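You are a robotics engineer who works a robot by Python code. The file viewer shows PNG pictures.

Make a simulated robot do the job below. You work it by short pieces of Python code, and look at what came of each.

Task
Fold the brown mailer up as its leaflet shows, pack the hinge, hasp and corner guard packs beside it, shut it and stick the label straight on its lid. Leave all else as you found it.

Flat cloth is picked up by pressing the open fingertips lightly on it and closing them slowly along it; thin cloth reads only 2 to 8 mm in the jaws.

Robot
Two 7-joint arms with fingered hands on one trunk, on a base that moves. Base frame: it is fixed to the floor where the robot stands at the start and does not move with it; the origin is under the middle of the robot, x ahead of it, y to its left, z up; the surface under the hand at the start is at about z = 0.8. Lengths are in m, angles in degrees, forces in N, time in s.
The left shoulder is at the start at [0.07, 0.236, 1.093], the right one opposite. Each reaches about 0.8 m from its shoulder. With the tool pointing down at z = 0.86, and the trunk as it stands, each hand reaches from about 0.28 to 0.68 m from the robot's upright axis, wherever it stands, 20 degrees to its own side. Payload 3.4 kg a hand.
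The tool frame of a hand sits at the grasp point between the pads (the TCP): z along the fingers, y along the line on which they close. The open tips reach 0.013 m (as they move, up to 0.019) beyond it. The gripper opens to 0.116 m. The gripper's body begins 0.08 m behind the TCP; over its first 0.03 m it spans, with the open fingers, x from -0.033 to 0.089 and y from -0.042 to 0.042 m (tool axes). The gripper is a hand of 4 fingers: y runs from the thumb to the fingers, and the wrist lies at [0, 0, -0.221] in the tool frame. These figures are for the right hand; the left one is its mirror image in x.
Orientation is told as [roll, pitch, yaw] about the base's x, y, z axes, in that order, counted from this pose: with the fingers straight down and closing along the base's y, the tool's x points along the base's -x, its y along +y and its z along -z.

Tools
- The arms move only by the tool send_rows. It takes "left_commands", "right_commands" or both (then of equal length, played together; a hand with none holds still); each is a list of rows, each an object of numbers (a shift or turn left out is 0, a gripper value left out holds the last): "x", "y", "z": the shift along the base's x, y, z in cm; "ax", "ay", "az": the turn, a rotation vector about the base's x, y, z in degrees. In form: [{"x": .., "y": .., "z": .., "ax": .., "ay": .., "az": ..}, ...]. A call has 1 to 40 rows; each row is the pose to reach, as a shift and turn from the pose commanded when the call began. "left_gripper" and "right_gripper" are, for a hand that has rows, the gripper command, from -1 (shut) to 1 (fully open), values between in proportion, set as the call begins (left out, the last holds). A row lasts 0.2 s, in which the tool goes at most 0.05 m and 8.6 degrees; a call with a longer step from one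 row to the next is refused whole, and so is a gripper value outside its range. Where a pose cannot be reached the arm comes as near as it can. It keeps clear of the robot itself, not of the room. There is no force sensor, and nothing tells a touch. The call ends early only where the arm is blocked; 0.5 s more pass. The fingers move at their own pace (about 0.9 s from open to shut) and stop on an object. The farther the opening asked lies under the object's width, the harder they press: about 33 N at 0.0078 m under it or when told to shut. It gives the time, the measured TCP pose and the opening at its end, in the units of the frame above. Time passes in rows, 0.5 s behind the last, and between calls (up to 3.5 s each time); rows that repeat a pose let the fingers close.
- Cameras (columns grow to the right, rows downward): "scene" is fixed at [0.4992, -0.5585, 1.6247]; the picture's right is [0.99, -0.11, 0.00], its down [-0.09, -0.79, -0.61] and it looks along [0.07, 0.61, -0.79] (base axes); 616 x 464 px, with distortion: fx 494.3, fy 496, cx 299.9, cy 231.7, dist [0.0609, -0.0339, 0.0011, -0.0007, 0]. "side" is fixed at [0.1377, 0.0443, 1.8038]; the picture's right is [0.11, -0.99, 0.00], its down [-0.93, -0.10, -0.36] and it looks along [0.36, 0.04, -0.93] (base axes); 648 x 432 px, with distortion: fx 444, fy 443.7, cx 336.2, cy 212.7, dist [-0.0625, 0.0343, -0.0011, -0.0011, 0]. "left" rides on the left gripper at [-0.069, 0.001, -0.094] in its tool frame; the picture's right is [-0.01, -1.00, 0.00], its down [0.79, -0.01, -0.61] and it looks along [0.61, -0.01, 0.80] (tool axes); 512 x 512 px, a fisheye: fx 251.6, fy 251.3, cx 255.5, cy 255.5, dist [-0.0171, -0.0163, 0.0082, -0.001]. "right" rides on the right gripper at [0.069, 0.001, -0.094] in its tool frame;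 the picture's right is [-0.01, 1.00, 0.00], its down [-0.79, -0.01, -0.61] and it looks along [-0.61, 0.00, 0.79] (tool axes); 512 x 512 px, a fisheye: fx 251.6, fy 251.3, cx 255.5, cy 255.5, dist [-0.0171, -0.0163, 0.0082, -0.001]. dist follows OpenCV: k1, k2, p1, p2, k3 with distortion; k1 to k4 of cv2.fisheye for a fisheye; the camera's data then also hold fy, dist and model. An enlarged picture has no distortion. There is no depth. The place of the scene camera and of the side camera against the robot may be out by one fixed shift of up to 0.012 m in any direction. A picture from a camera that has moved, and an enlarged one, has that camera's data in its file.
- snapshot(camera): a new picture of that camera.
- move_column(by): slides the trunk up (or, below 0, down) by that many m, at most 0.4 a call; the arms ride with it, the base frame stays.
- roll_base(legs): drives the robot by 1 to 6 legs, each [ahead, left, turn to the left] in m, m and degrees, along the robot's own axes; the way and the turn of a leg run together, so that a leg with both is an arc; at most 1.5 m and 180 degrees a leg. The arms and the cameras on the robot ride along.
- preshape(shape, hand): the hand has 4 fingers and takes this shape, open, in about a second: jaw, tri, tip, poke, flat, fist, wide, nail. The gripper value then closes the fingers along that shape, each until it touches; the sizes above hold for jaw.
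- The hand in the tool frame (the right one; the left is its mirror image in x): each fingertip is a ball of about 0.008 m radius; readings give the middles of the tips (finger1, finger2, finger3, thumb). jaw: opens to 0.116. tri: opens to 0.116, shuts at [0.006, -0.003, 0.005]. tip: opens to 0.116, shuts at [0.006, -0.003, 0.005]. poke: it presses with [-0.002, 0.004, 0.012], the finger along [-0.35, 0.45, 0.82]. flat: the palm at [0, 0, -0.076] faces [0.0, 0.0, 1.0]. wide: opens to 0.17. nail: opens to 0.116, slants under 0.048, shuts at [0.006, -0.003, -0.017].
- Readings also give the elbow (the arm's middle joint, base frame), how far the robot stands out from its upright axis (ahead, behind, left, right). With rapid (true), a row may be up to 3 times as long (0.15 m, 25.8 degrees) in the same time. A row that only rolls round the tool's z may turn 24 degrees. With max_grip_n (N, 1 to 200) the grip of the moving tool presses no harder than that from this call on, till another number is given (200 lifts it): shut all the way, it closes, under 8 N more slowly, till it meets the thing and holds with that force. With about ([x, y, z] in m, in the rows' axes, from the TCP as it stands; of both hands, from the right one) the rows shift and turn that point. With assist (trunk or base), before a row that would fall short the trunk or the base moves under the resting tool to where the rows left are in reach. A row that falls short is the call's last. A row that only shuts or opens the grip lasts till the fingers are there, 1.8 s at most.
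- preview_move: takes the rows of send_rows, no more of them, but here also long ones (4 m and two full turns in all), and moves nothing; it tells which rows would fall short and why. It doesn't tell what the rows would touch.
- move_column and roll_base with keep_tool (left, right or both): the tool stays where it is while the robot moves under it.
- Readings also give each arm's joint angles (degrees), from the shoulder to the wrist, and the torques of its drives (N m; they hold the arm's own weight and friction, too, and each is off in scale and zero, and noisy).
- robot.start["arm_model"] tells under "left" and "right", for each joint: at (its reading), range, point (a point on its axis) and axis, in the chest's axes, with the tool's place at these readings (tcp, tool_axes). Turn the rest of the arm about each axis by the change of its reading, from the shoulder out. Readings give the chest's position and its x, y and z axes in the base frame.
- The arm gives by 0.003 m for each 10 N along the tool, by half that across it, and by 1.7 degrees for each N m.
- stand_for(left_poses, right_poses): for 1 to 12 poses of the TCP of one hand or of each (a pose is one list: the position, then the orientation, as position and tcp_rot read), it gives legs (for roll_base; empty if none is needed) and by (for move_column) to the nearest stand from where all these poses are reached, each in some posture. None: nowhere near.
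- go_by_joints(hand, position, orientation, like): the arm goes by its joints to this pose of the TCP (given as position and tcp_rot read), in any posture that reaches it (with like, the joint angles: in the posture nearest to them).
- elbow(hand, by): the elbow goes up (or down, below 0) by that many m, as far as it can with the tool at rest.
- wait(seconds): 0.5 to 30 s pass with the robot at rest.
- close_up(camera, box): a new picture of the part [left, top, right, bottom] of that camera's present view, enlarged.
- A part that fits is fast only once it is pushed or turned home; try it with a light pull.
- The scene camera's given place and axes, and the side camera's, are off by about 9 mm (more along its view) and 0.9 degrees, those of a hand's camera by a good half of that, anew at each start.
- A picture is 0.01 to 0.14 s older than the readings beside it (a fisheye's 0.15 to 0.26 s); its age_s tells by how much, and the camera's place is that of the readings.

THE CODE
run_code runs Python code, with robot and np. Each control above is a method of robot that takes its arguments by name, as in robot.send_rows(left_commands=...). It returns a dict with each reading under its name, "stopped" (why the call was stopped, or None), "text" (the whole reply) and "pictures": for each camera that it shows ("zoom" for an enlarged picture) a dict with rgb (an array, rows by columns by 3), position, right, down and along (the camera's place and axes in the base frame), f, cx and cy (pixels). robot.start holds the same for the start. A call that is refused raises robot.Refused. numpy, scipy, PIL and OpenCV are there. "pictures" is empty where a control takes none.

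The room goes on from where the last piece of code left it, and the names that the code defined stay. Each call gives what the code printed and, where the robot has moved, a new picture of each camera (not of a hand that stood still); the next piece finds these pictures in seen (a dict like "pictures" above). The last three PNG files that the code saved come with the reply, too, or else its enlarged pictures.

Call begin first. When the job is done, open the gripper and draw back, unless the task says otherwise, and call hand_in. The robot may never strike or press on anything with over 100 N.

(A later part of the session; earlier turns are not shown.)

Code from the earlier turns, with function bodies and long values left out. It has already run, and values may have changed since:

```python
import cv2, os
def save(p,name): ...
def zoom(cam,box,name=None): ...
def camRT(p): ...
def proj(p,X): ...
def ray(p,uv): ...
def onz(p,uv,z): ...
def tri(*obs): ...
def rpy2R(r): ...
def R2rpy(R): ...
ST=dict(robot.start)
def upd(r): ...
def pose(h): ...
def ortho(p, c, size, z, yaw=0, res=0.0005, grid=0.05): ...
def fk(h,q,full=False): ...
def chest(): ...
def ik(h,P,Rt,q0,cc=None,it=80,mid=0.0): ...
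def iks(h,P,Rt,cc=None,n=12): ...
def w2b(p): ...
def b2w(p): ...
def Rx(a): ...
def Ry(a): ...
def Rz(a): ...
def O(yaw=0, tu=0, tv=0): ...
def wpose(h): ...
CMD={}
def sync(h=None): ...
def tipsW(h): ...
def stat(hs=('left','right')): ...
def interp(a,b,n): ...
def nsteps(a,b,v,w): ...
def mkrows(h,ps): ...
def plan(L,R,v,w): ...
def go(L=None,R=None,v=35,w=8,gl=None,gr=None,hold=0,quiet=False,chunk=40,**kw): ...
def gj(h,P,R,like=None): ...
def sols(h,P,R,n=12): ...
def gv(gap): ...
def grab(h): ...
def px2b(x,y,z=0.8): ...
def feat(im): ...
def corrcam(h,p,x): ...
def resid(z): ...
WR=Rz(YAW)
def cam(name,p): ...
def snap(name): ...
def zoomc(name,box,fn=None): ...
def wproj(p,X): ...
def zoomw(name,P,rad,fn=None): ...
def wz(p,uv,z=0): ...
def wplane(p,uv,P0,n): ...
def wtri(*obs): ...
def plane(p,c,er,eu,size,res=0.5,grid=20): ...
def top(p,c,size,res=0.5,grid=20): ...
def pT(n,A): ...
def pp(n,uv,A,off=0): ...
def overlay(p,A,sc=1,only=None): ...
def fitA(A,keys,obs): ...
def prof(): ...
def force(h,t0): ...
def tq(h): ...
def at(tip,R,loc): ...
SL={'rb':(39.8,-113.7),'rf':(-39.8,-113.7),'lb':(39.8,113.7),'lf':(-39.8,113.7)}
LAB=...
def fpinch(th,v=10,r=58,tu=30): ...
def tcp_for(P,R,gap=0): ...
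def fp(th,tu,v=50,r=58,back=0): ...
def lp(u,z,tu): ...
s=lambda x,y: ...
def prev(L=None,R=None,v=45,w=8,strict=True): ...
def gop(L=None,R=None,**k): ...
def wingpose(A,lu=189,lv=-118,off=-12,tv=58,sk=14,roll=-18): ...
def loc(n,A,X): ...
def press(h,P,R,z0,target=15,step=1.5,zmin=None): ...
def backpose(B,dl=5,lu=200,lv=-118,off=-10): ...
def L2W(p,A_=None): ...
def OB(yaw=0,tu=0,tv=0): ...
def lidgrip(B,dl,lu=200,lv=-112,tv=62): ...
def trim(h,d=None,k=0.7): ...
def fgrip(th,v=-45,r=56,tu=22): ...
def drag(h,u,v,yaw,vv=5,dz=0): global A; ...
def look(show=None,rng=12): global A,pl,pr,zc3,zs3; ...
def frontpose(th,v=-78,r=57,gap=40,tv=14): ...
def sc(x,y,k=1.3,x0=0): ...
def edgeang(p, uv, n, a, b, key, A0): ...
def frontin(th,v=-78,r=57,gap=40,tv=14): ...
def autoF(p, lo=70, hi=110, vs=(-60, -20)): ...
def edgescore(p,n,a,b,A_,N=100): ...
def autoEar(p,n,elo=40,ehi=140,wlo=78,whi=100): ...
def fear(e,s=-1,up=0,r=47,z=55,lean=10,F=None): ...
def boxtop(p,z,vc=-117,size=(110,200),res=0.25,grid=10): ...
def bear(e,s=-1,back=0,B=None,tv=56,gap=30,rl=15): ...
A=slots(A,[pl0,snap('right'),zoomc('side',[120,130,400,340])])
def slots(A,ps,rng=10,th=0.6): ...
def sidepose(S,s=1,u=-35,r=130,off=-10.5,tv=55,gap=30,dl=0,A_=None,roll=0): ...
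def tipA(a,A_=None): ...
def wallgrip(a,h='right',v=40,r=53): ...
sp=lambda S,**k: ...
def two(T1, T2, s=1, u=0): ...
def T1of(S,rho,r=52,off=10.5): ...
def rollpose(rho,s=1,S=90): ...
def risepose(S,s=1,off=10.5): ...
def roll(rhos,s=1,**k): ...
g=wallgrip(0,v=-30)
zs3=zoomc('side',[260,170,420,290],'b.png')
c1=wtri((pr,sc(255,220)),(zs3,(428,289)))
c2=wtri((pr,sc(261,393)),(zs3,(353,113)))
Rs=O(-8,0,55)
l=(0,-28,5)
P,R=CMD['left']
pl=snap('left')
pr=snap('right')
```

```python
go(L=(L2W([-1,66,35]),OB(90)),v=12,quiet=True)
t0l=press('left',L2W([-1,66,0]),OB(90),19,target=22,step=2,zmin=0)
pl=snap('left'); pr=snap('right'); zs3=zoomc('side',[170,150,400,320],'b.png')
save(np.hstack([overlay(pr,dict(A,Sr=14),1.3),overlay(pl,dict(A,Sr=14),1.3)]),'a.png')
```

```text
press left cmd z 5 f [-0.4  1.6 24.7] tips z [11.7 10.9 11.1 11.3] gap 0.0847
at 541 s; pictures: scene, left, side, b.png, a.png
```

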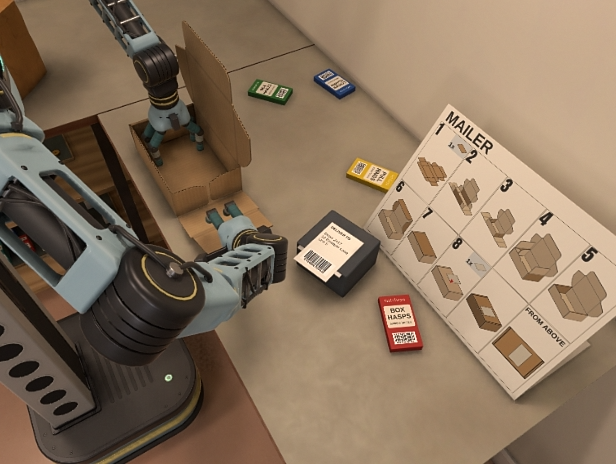

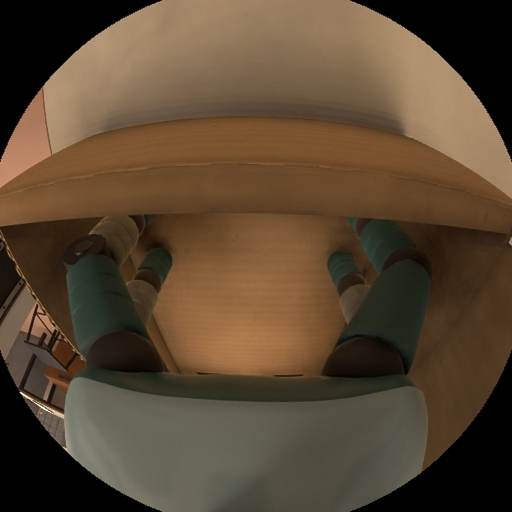

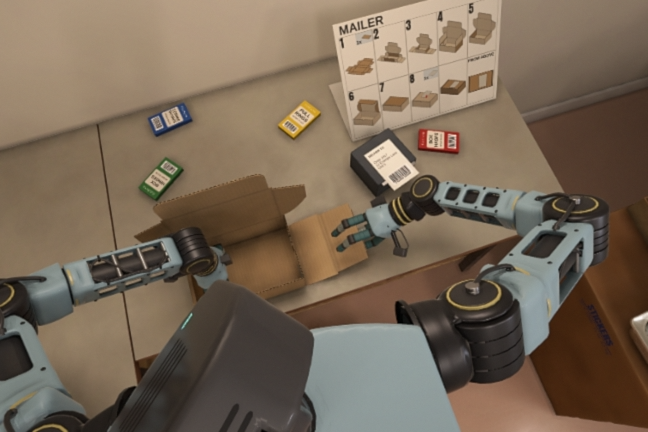

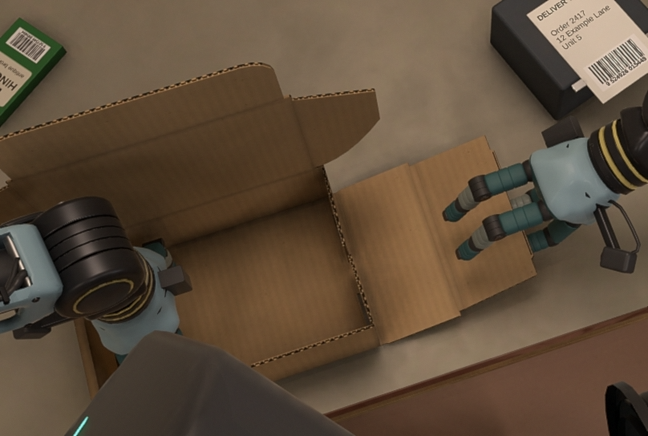

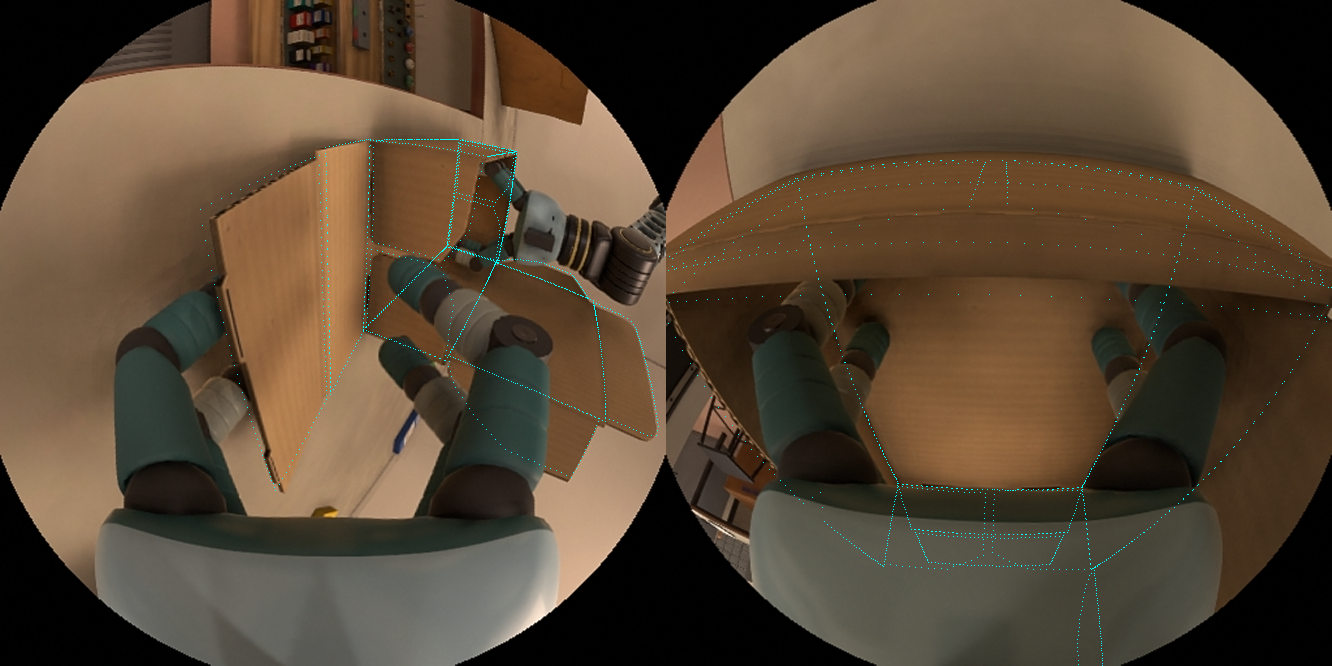

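```python
obs=[(zs3,(373,327),'F',(-151,-117.5)),(zs3,(324,167),'B',(150,-117.5)),(zs3,(536,275),'Ir',(-71,-273)),(zs3,(485,136),'Ir',(71,-273)),(pr,sc(216,217),'Ir',(-71,-273)),(pr,sc(283,490),'Ir',(71,-273)),(pr,sc(368,140),'base',(-77,-119)),(pl,(220,374.5),'base',SL['rf']),(pl,(289,375),'base',SL['rb'])]
A=fitA(dict(A,Sr=14,F=90,B=90),['u','v','yaw','Sr'],obs)
sp=lambda S,**k: sidepose(S,-1,u=-15,gap=40,**k)
gop(R=[sp(S,dl=1) for S in (17,25,35,45,55,65)],v=10,hold=1)
z=zoomw('side',L2W([30,-150,80]),110,'b.png')
```

```text
{'u': 19.1, 'v': 40.4, 'yaw': -0.4, 'Sr': 15.3} res mm [-0.8 -2.6 -0.7 -2.7 -0.3  0.3 -0.7 -1.4 -0.5 -0.9 -0.9  1.9  0.5  1.5 -7.6 -1.4  0.1 -0.3]
right P [   2.7 -125.8  140.7] dP [-0.2  1.7  0.5] dR [ 0.1 -0.   0.1] gap 0.0408 q [ 53  69 -92 114 127 -34 -86] elb [-182. -497.  416.]
at 546 s; pictures: scene, right, side, b.png
```

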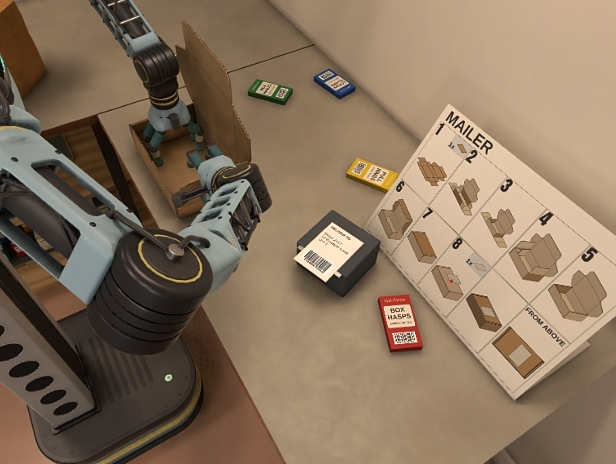

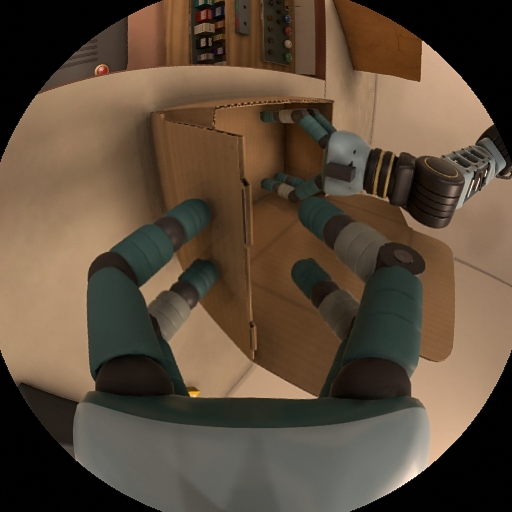

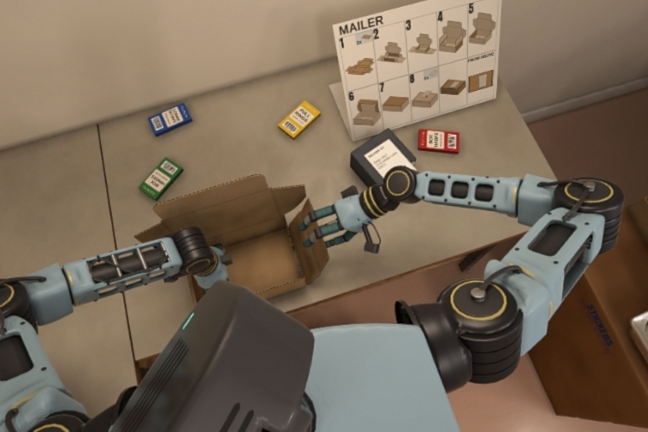

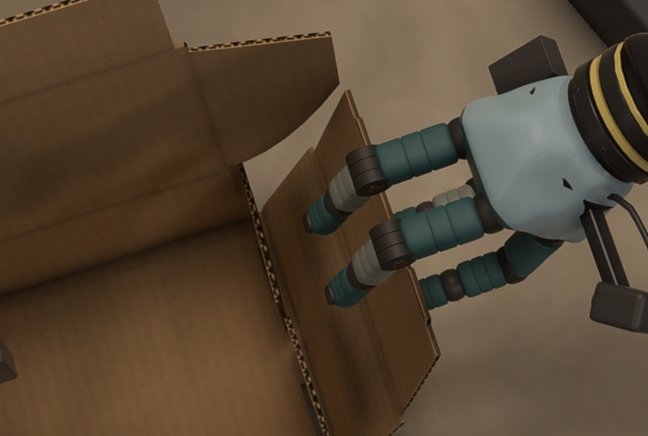

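```python
A.update(u=17.8,v=40.3,yaw=-0.2)
gop(R=[sp(72,dl=1),sp(80,dl=1),sp(86,dl=1),sp(89,dl=3),sp(89,dl=8)],v=6,hold=2); pr1=snap('right')
gop(R=[sp(85,dl=2),sp(76,dl=1),sp(66,dl=0),sp(56,dl=0)],v=8,hold=1,quiet=True)
P,R=CMD['right']; go(R=(P+[0,-40,25],R),v=12,hold=1); pr2=snap('right')
p0=risepose(57,-1,off=30)[0]; print(p0[0])
app=[(CMD['right'][0]+[0,-35,-10],p0[1]),(p0[0]+[-12,-20,34],p0[1]),(p0[0]+[-12,0,0],p0[1])]
prev(R=app+[risepose(S,-1)[0] for S in (57,70,80,90)]+[rollpose(r,-1)[0] for r in range(15,181,15)])
save(np.hstack([overlay(pr1,dict(A,Sr=89,Rr=8,Ir=8),1.3),overlay(pr2,dict(A,Sr=57,Rr=2,Ir=2),1.3)]),'a.png')
for P,R in app: print((P+np.array([[0,-44,5],[-55,-20,-95],[-55,-20,-125],[-33,-42,-80],[-33,-42,-110]])@R.T).round().tolist())
```

```text
right P [  3.1 -61.4 156.3] dP [ 0.6  1.6 -0.6] dR [0.1 0.2 0.3] gap 0.0402 q [ 60  60 -97 117 115 -28 -68] elb [-148. -475.  406.]
right P [   0.9 -184.7  152.6] dP [-1.3  1.4 -0.1] dR [0.1 0.1 0.3] gap 0.0403 q [ 49  77 -85 112 135 -43 -96] elb [-215. -512.  433.]
[  16.954  -202.0731   62.3578]
[[2.0, -237.0, 102.0], [57.0, -315.0, 170.0], [57.0, -341.0, 184.0], [35.0, -312.0, 143.0], [35.0, -338.0, 157.0]]
[[5.0, -238.0, 55.0], [60.0, -316.0, 123.0], [60.0, -342.0, 137.0], [38.0, -313.0, 97.0], [38.0, -339.0, 111.0]]
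[[5.0, -218.0, 21.0], [60.0, -296.0, 89.0], [60.0, -322.0, 103.0], [38.0, -293.0, 63.0], [38.0, -319.0, 77.0]]
at 554 s; pictures: scene, right, side, a.png
```

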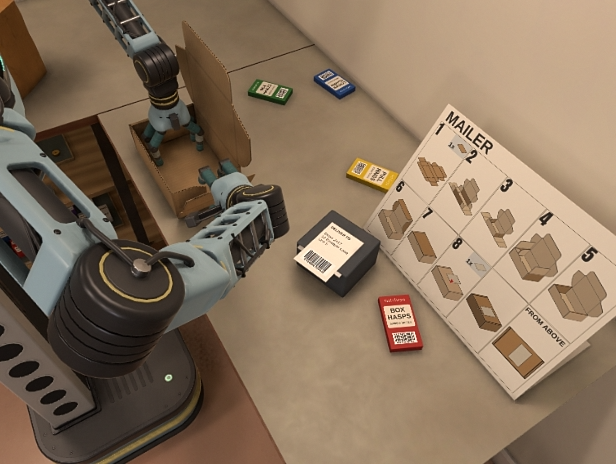

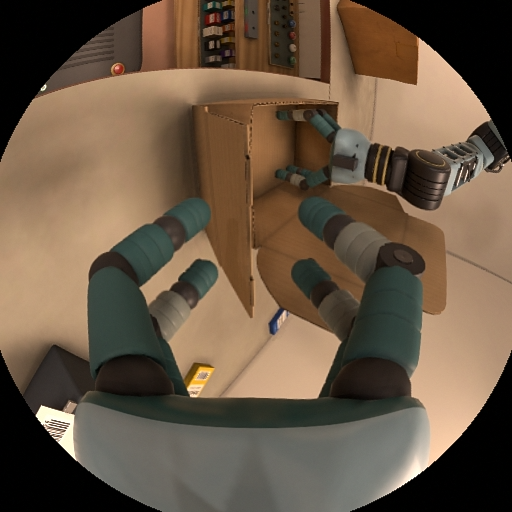

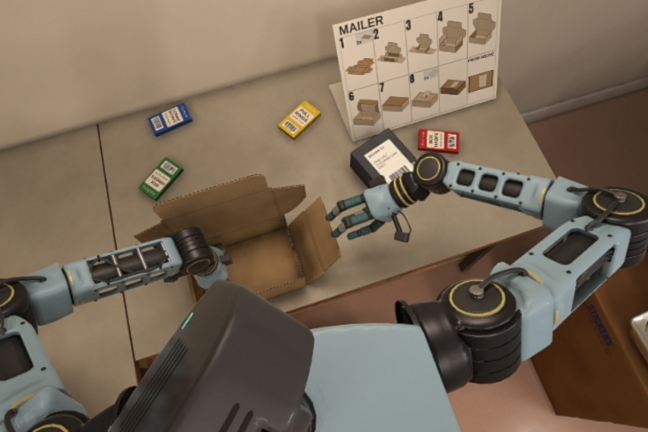

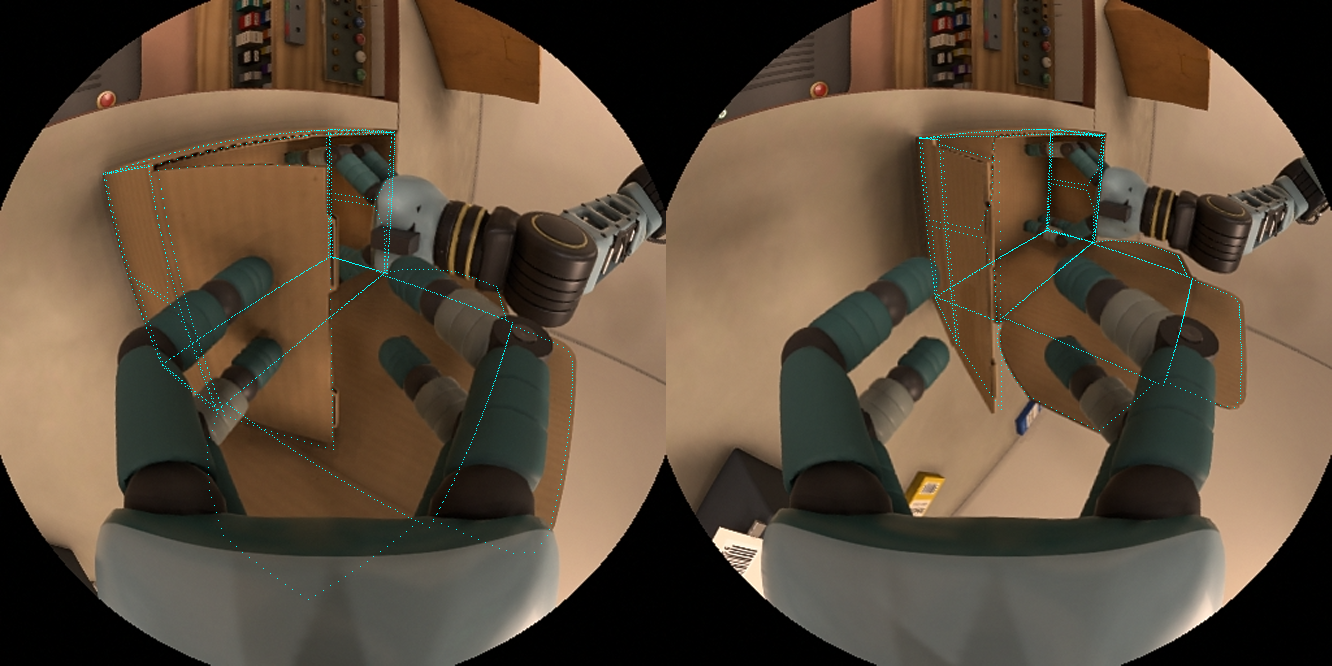

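```python
go(R=app[:1],v=15,quiet=True); go(R=app[1:],gr=gv(72),v=12,hold=1,quiet=True)
go(R=[risepose(S,-1)[0] for S in (57,65,73,81,87)]+[rollpose(r,-1)[0] for r in (10,22,35,48,62,75)],v=7,w=4,hold=1,max_grip_n=15)
print(loc('base',A,tipsW('right'))); pr=snap('right'); z=zoomw('side',L2W([10,-100,80]),110,'b.png')
```

```text
right P [ 17.6 -61.8  79.5] dP [0.2 1.5 0.4] dR [ 0.5  0.1 -0.1] gap 0.0712 q [  64   49 -106  107   96  -27  -50] elb [-111. -442.  395.]
[[ -19.   -65.6  105.7]
 [  19.7  -65.4  105.1]
 [  19.1 -131.    45.8]
 [ -19.5 -132.    46.6]]
at 563 s; pictures: scene, right, side, b.png
```

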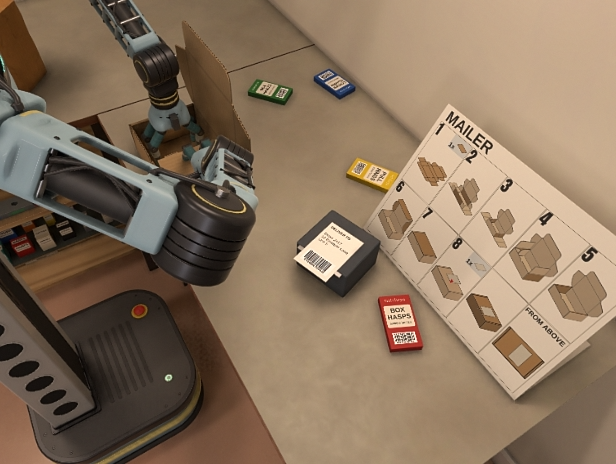

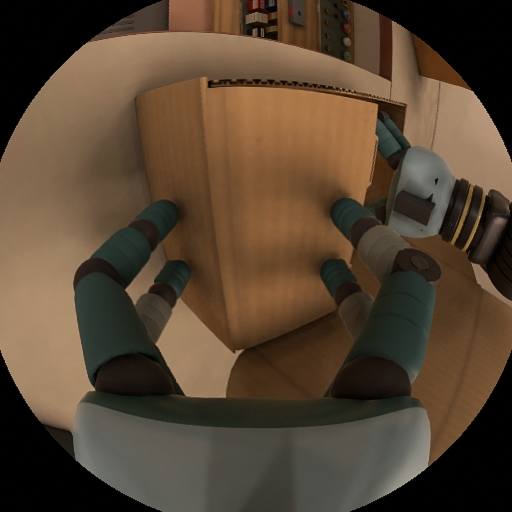

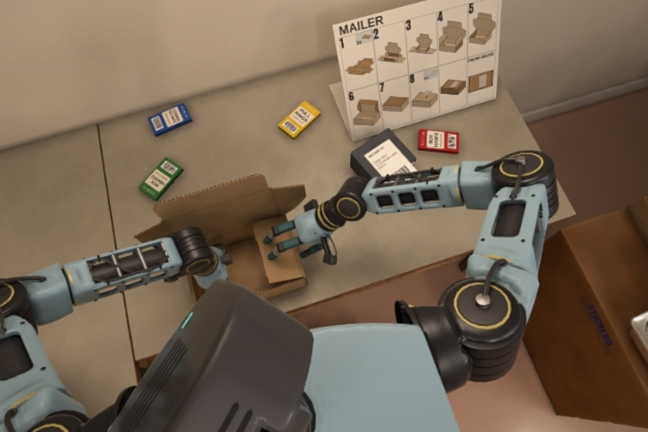

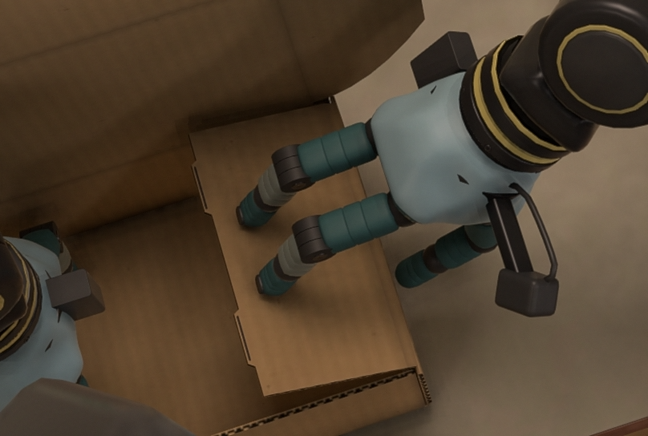

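```python
roll([88,100,112,124,135,144,152,159],-1)
z=zoomc('left',[170,320,350,400],'b.png')
```

```text
88 gap 66.9 0.0695 T1 [-61.8  93.8] want [63.5 92.5] T2 [-132.    44.6] dP [-0.4  0.7 -0.2]
100 gap 63.1 0.0554 T1 [-65.9  79.6] want [61.6 81. ] T2 [-127.9   45.9] dP [ 0.5 -0.7 -0.6]
112 gap 58.3 0.0583 T1 [-61.4  73.7] want [62.  69.4] T2 [-130.8   45.4] dP [-0.5  0.3  3.1]
124 gap 52.6 0.0483 T1 [-68.   58.9] want [64.8 58.1] T2 [-128.7   42.4] dP [0.5 1.1 1. ]
135 gap 46.6 0.0466 T1 [-68.8  50.8] want [69.3 48.5] T2 [-127.4   39.6] dP [0.2 2.5 1.9]
144 gap 40.8 0.0414 T1 [-74.6  43.8] want [74.3 41.5] T2 [-127.7   37. ] dP [-0.5  2.3  2.1]
152 gap 35.1 0.0347 T1 [-84.6  39.9] want [79.5 35.9] T2 [-127.5   36.6] dP [0.3 1.1 2.8]
159 gap 29.7 0.0288 T1 [-92.2  37.2] want [84.7 31.7] T2 [-127.    34.2] dP [0.9 0.1 2.6]
at 571 s; pictures: scene, right, side, b.png
```

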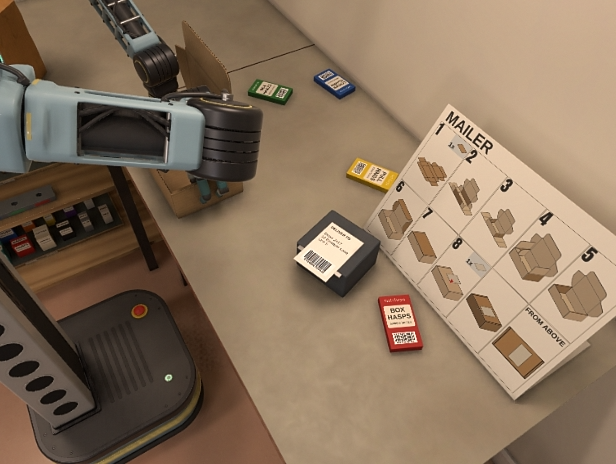

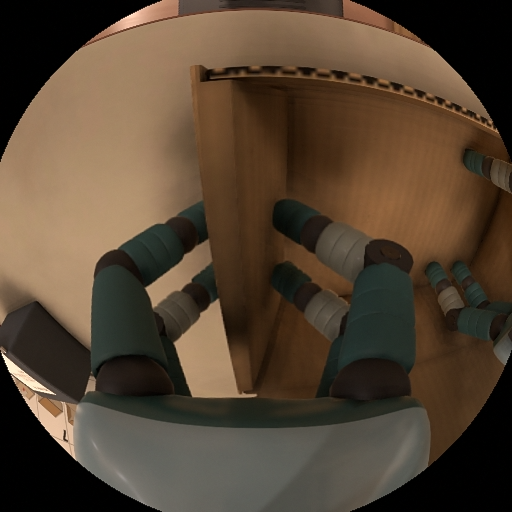

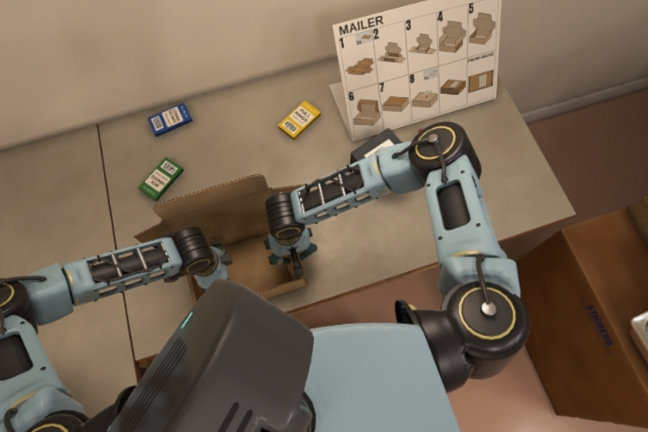

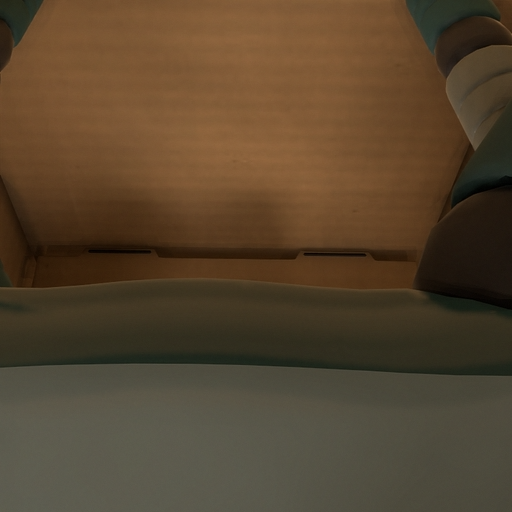

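```python
p,g=two((99,34),(129,34),-1); go(R=p,v=3,hold=1); ims=[]
for f in (20,26,33):
    go(gr=-1,hold=4,max_grip_n=f,quiet=True); T=loc('base',A,tipsW('right'))
    print(f,ST['right_finger_gap'],T[:2,1:].mean(0).round(1),T[2:,1:].mean(0).round(1),(wpose('right')[0]-CMD['right'][0]).round(1))
    ims.append(zoomc('left',[185,335,315,400])['rgb'][150:350])
    if abs(T[2:,1].mean()-T[:2,1].mean())<26.5: break
go(gr=gv(44),hold=5,max_grip_n=200); upd(robot.wait(seconds=2)); ims.append(zoomc('left',[185,335,315,400])['rgb'][150:350])
save(np.vstack(ims),'b.png')
```

```text
right P [ 19.3 -71.8  39.1] dP [1.9 1.9 0.1] dR [ 0.4  0.3 -0.1] gap 0.0295 q [  76   22 -116   99   70  -62   -5] elb [ -31. -330.  412.]
20 0.0162 [-106.2   36.7] [-126.6   35.4] [ 0.3 -2.6 -1. ]
right P [ 18.  -73.9  38.4] dP [ 0.6 -0.2 -0.6] dR [0.3 0.3 0.1] gap 0.0444 q [  75   22 -116   99   70  -62   -5] elb [ -31. -332.  413.]
at 579 s; pictures: scene, right, side, b.png
```

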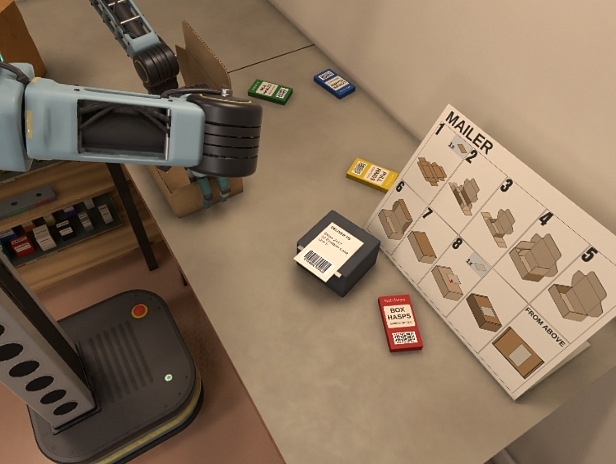

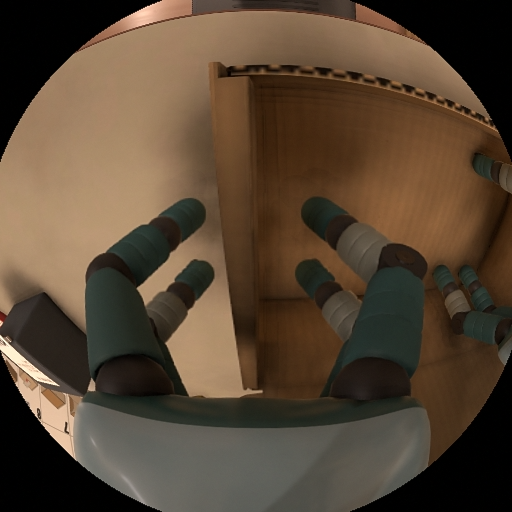

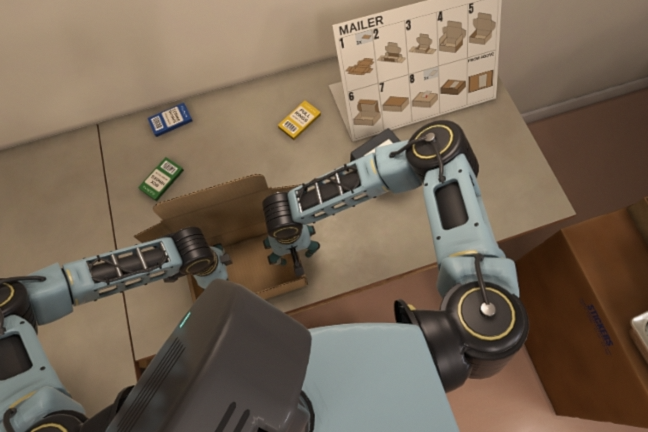

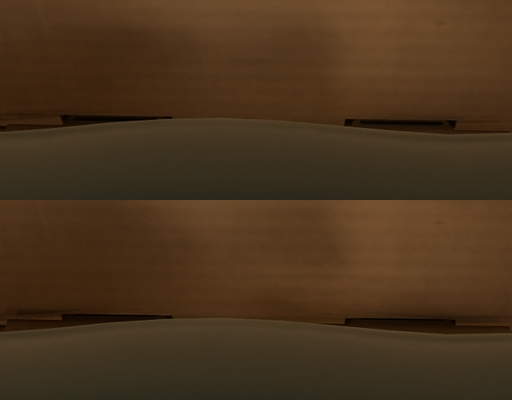

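```python
A.update(Sr=90,Rr=90,Ir=90,Fer=90,Ber=90)
Pl,Rl=CMD['left']; P,R=CMD['right']
go(L=(Pl+[0,0,30],Rl),R=(P+[0,0,25],R),v=8,quiet=True)
go(L=(Pl+[-5,0,110],Rl),R=(P+[-5,0,80],R),v=15,quiet=True)
gop(L=[([-20,260,200],O(150,0,-25))],R=[([-30,-190,200],O(0,0,30))],gl=1,gr=1,v=25,hold=1)
zs3=zoomc('side',[150,170,350,330],'a.png'); zc3=zoomc('scene',[100,0,300,230],'b.png')
pgs=zoomc('side',[130,90,210,210]); pgc=zoomc('scene',[240,55,365,115]); prs=zoomc('side',[405,115,475,165]); prc=zoomc('scene',[365,285,440,360])
save(np.vstack([np.hstack([pgs['rgb'][:432],pgc['rgb'][:432]]),np.hstack([prs['rgb'][:432],prc['rgb'][:432]])]),'c.png')
```

```text
left P [-17.5 261.7 202. ] dP [2.5 1.7 2. ] dR [0.1 0.3 0. ] gap 0.1158 q [ 80  96 -98 129 102 -62 -94] elb [-276.  496.  486.]
right P [ -28.4 -189.8  200.6] dP [1.6 0.2 0.6] dR [0.3 0.3 0.1] gap 0.1158 q [  87   82 -109  135   96  -52  -46] elb [-225. -519.  477.]
at 585 s; pictures: scene, right, left, side, a.png, b.png, c.png
```

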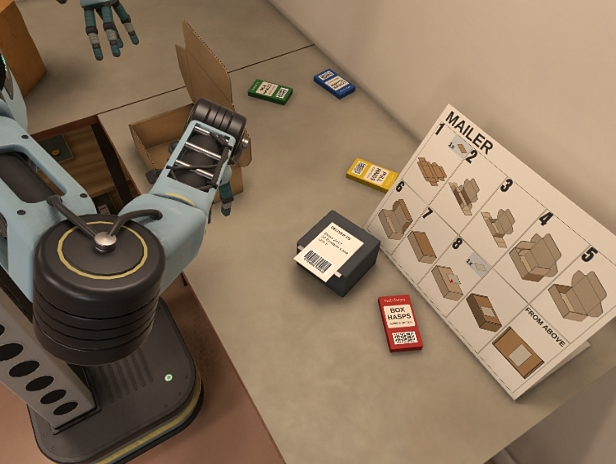

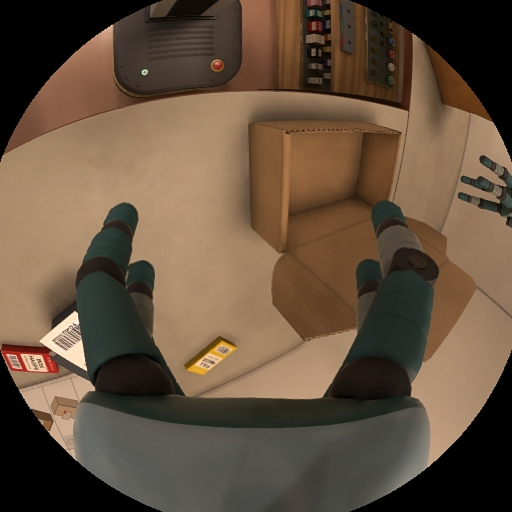

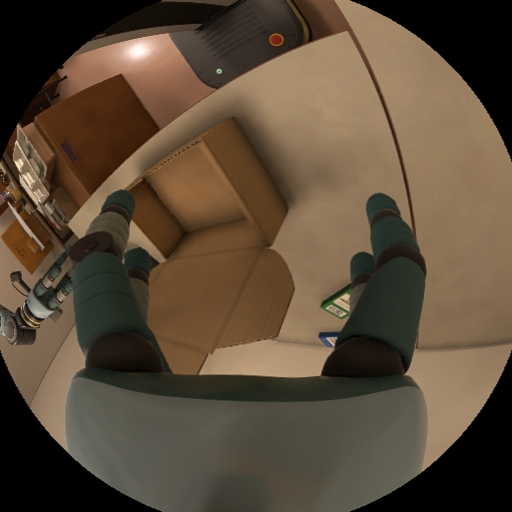

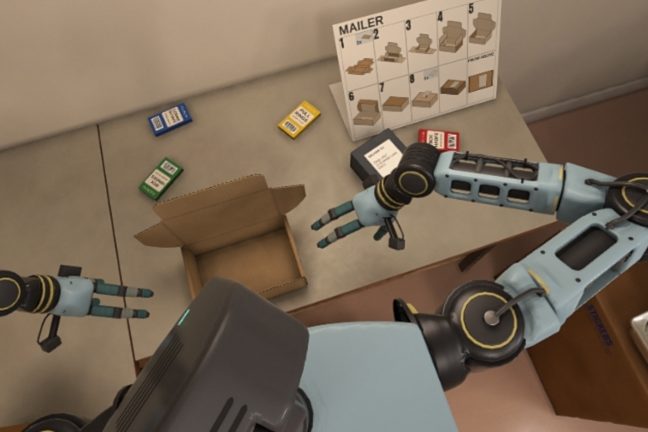

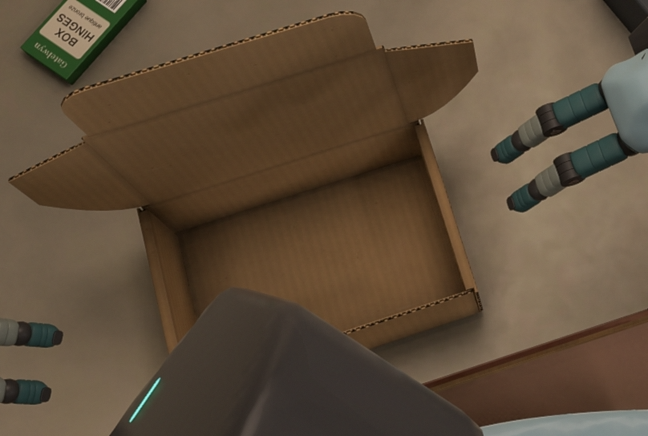

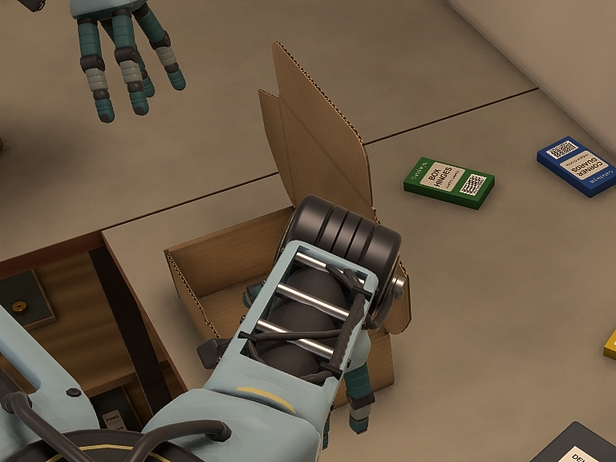

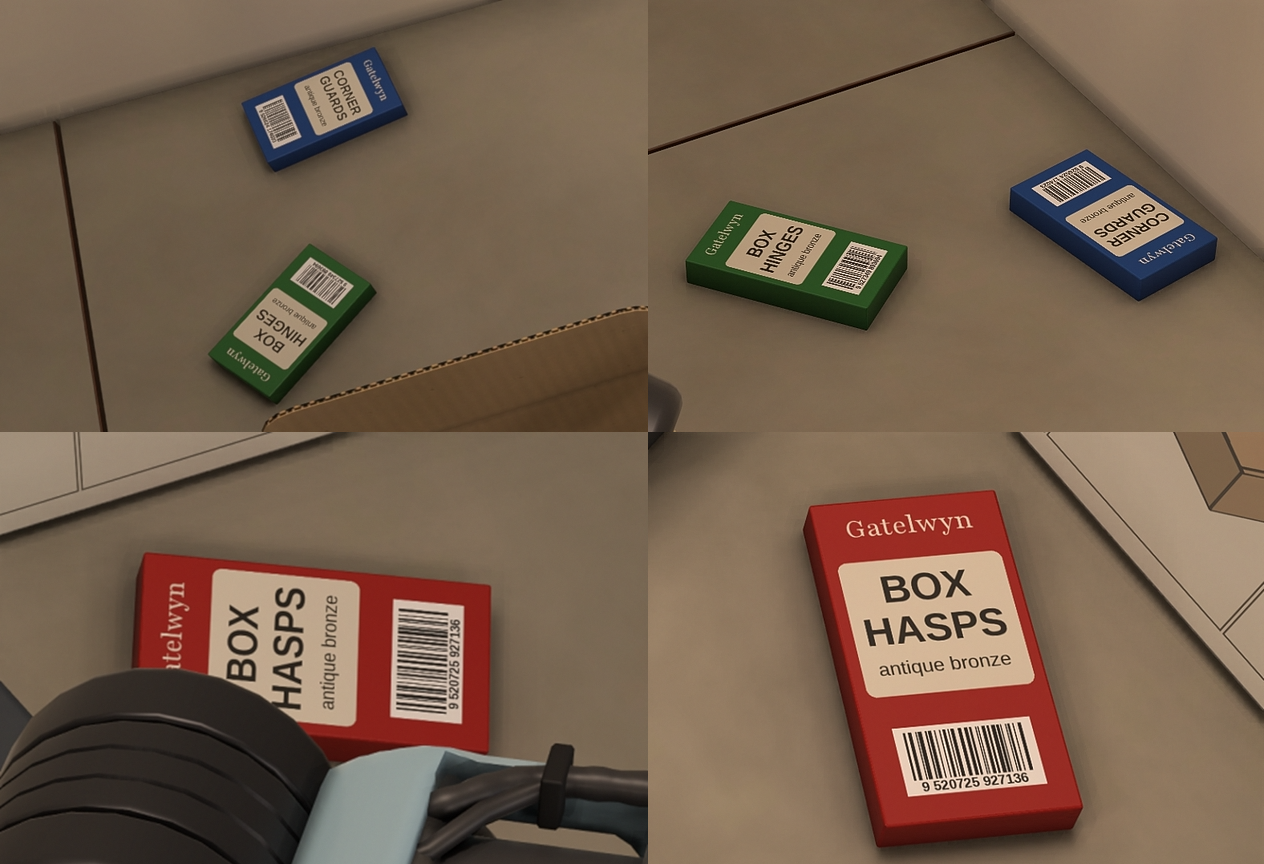

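```python
def quad(ps,pc,pairs,dx=648,dy=0):
    return np.array([wtri((ps,(a[0],a[1]-dy)),(pc,(b[0]-dx,b[1]-dy)))[0] for a,b in pairs])
G=quad(pgs,pgc,[((310,243),(907,247)),((376,286),(867,309)),((275,398),(686,261)),((208,352),(730,201))])
Bq=quad(pgs,pgc,[((242,101),(1087,150)),((273,162),(1009,190)),((407,107),(1139,279)),((375,47),(1217,237))])
Rq=quad(prs,prc,[((491,586),(1083,808)),((488,738),(883,826)),((146,553),(996,491))],dy=432)
print(G,Bq,Rq,sep='\n')
Rq=np.array([wz(prc,(x-648,y-432),Rq[:,2].mean()) for x,y in((1083,808),(883,826),(810,506),(996,491))])
PK={}
for n,Q in(('g',G),('b',Bq),('r',Rq)):
    c=Q.mean(0); d=(Q[0]+Q[1]-Q[2]-Q[3])/2; w=(Q[0]+Q[3]-Q[1]-Q[2])/2
    PK[n]=(c,np.degrees(np.arctan2(d[1],d[0]))); print(n,c.round(1),'long dir',PK[n][1].round(1),'L',np.linalg.norm(d).round(1),'W',np.linalg.norm(w).round(1))
print('wall',wz(pgc,(1015-648,33),-3),wz(pgs,(500,1),-3),wz(pgc,(1262-648,252),-3))
print(b2w(ST['chest position']),ST['trunk travel left (down, up)'],ST['stands out'])
```

```text
[[369.  166.4  10.1]
 [321.  128.5  12.3]
 [257.8 210.2  13.7]
 [305.9 248.2  11.7]]
[[501.7 192.2   9.5]
 [441.4 179.   12.4]
 [457.8  77.7  12.3]
 [517.9  90.    9.6]]
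[[ 195.7 -574.8    8.1]
 [ 144.6 -550.5   11.3]
 [ 239.9 -480.6    7.8]]
g [313.4 188.3  12. ] long dir -52.3 L 103.3 W 61.3
b [479.7 134.7  11. ] long dir 99.1 L 103.0 W 61.6
r [ 191.9 -515.6    9.1] long dir -115.3 L 103.9 W 57.6
wall [539.9477 327.3814  -3.    ] [537.8044  -6.9219  -3.    ] [543.6035  80.6603  -3.    ]
[-347.1107  -14.8332  489.5   ] [-0.797, 0.143] [0.389, 0.263, 0.575, 0.57]
at 585 s; pictures: none, as the robot has not moved
```

```python
gop(L=[([-150,230,200],O(180,0,-20))],R=[([-150,-230,200],O(0,0,20))],v=30,hold=1)
pl=snap('left'); pr=snap('right')
save(np.hstack([cv2.resize(pl['rgb'],None,fx=1.3,fy=1.3),cv2.resize(pr['rgb'],None,fx=1.3,fy=1.3)]),'a.png')
print(robot.stand_for(left_poses=[list(w2b([474,135,14]))+list(R2rpy(WR@O(189,4,0)))])['text'])
```

```text
PREVIEW(4): left hand would fall short: row 3, 4 (row 3: joint 4 at its end (1 is at the shoulder); short by 0.033 m and 7.0 degrees; the last pose is in reach with the trunk moved by 0.1 m; with assist the robot looks for a place from which the rows are in reach)
right hand would fall short: row 2, 3, 4 (row 2: joint 4 at its end (1 is at the shoulder); short by 0.019 m and 1.0 degrees; the last pose is in reach with the trunk moved by -0.3 m; with assist the robot looks for a place from which the rows are in reach)
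Traceback (most recent call last):
  File "code109", line 2, in <module>
    gop(L=[([-150,230,200],O(180,0,-20))],R=[([-150,-230,200],O(0,0,20))],v=30,hold=1)
    ~~~^^^^^^^^^^^^^^^^^^^^^^^^^^^^^^^^^^^^^^^^^^^^^^^^^^^^^^^^^^^^^^^^^^^^^^^^^^^^^^^
  File "code39", line 12, in gop
    prev(L,R); return go(L,R,**k)
    ~~~~^^^^^
  File "code39", line 8, in prev
    if strict: raise RuntimeError('preview')
               ^^^^^^^^^^^^^^^^^^^^^^^^^^^^^
RuntimeError: preview
at 585 s; pictures: scene, side
```

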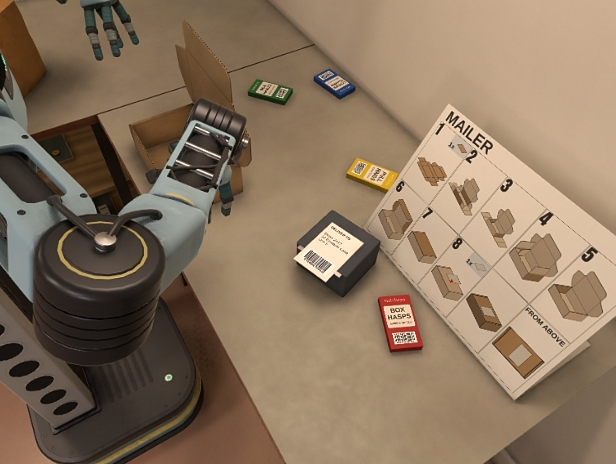

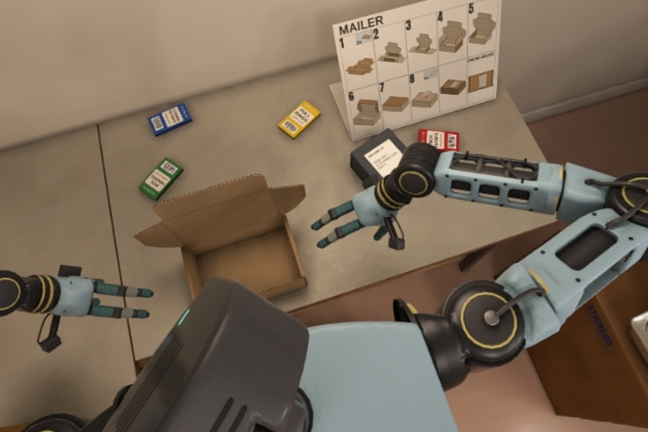

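```python
pr=snap('right'); psc=snap('scene')
print('estop',wtri((pr,(217,65)),(psc,(139,311))),'led',wtri((pr,(145,72)),(psc,(169,378))))
z1=zoomc('right',[100,0,260,110],'a.png'); z2=zoomc('scene',[0,280,240,464],'b.png')
r=robot.stand_for(left_poses=[[float(x) for x in list(w2b([474,135,14]))+list(R2rpy(WR@O(189,4,0)))]]); print(r['text'])
```

```text
estop (array([-214.6,  113.5, -563.5]), [1.6, 1.6]) led (array([-216.5, -127.9, -575.6]), [0.7, 0.7])
legs: None
by: None
at 585 s; pictures: scene, side, a.png, b.png
```

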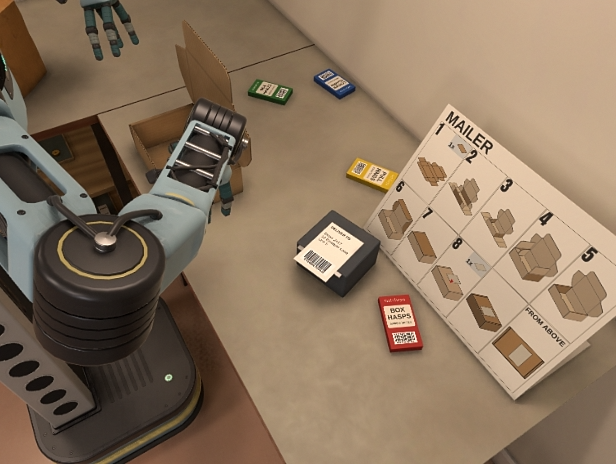

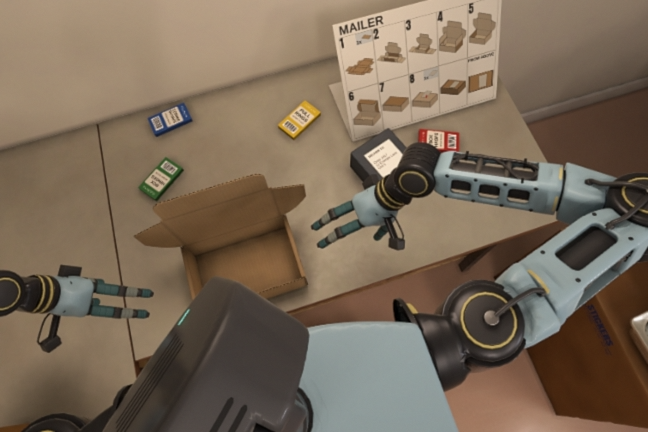

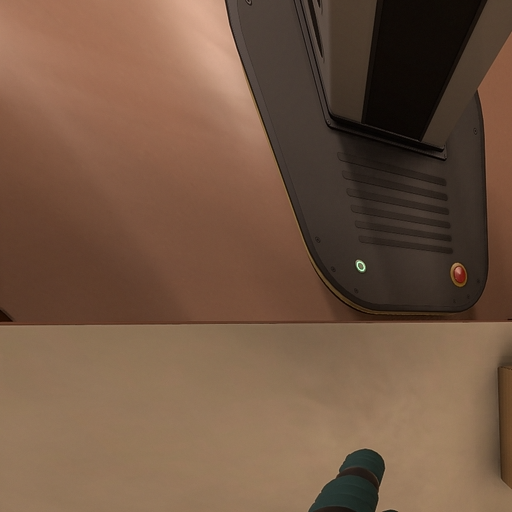

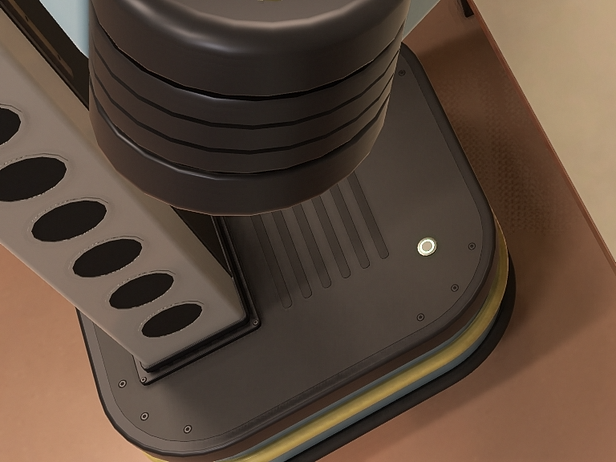

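```python
ps=snap('scene'); pd=snap('side')
save(ps,'s1.png'); save(pd,'s2.png')
print(A, PK, LAB)
```

```text
{'u': 17.8, 'v': 40.3, 'yaw': -0.2, 'F': 90, 'B': 90, 'lid': -1.5, 'Wr': 0.8, 'T': 0.7, 'Ber': 90, 'Fer': 90, 'Bel': 90, 'Fel': 90, 'Sl': 90, 'Rl': 90, 'Il': 90, 'Sr': 90, 'Rr': 90, 'Ir': 90} {'g': (array([313.425, 188.325,  11.95 ]), np.float64(-52.31473677972712)), 'b': (array([479.7  , 134.725,  10.95 ]), np.float64(99.10125754115076)), 'r': (array([ 191.9445, -515.5545,    9.0667]), np.float64(-115.26408226121683))} [(array([ 180.4, -300.8,   70.1]), [0.9, 0.9]), (array([ 204.3, -373.3,   69. ]), [0.6, 0.6]), (array([  96.6, -408.4,   68.7]), [1.1, 1.1]), (array([  72.3, -335.9,   69.2]), [0.3, 0.3])]
at 585 s; pictures: s1.png, s2.png
```

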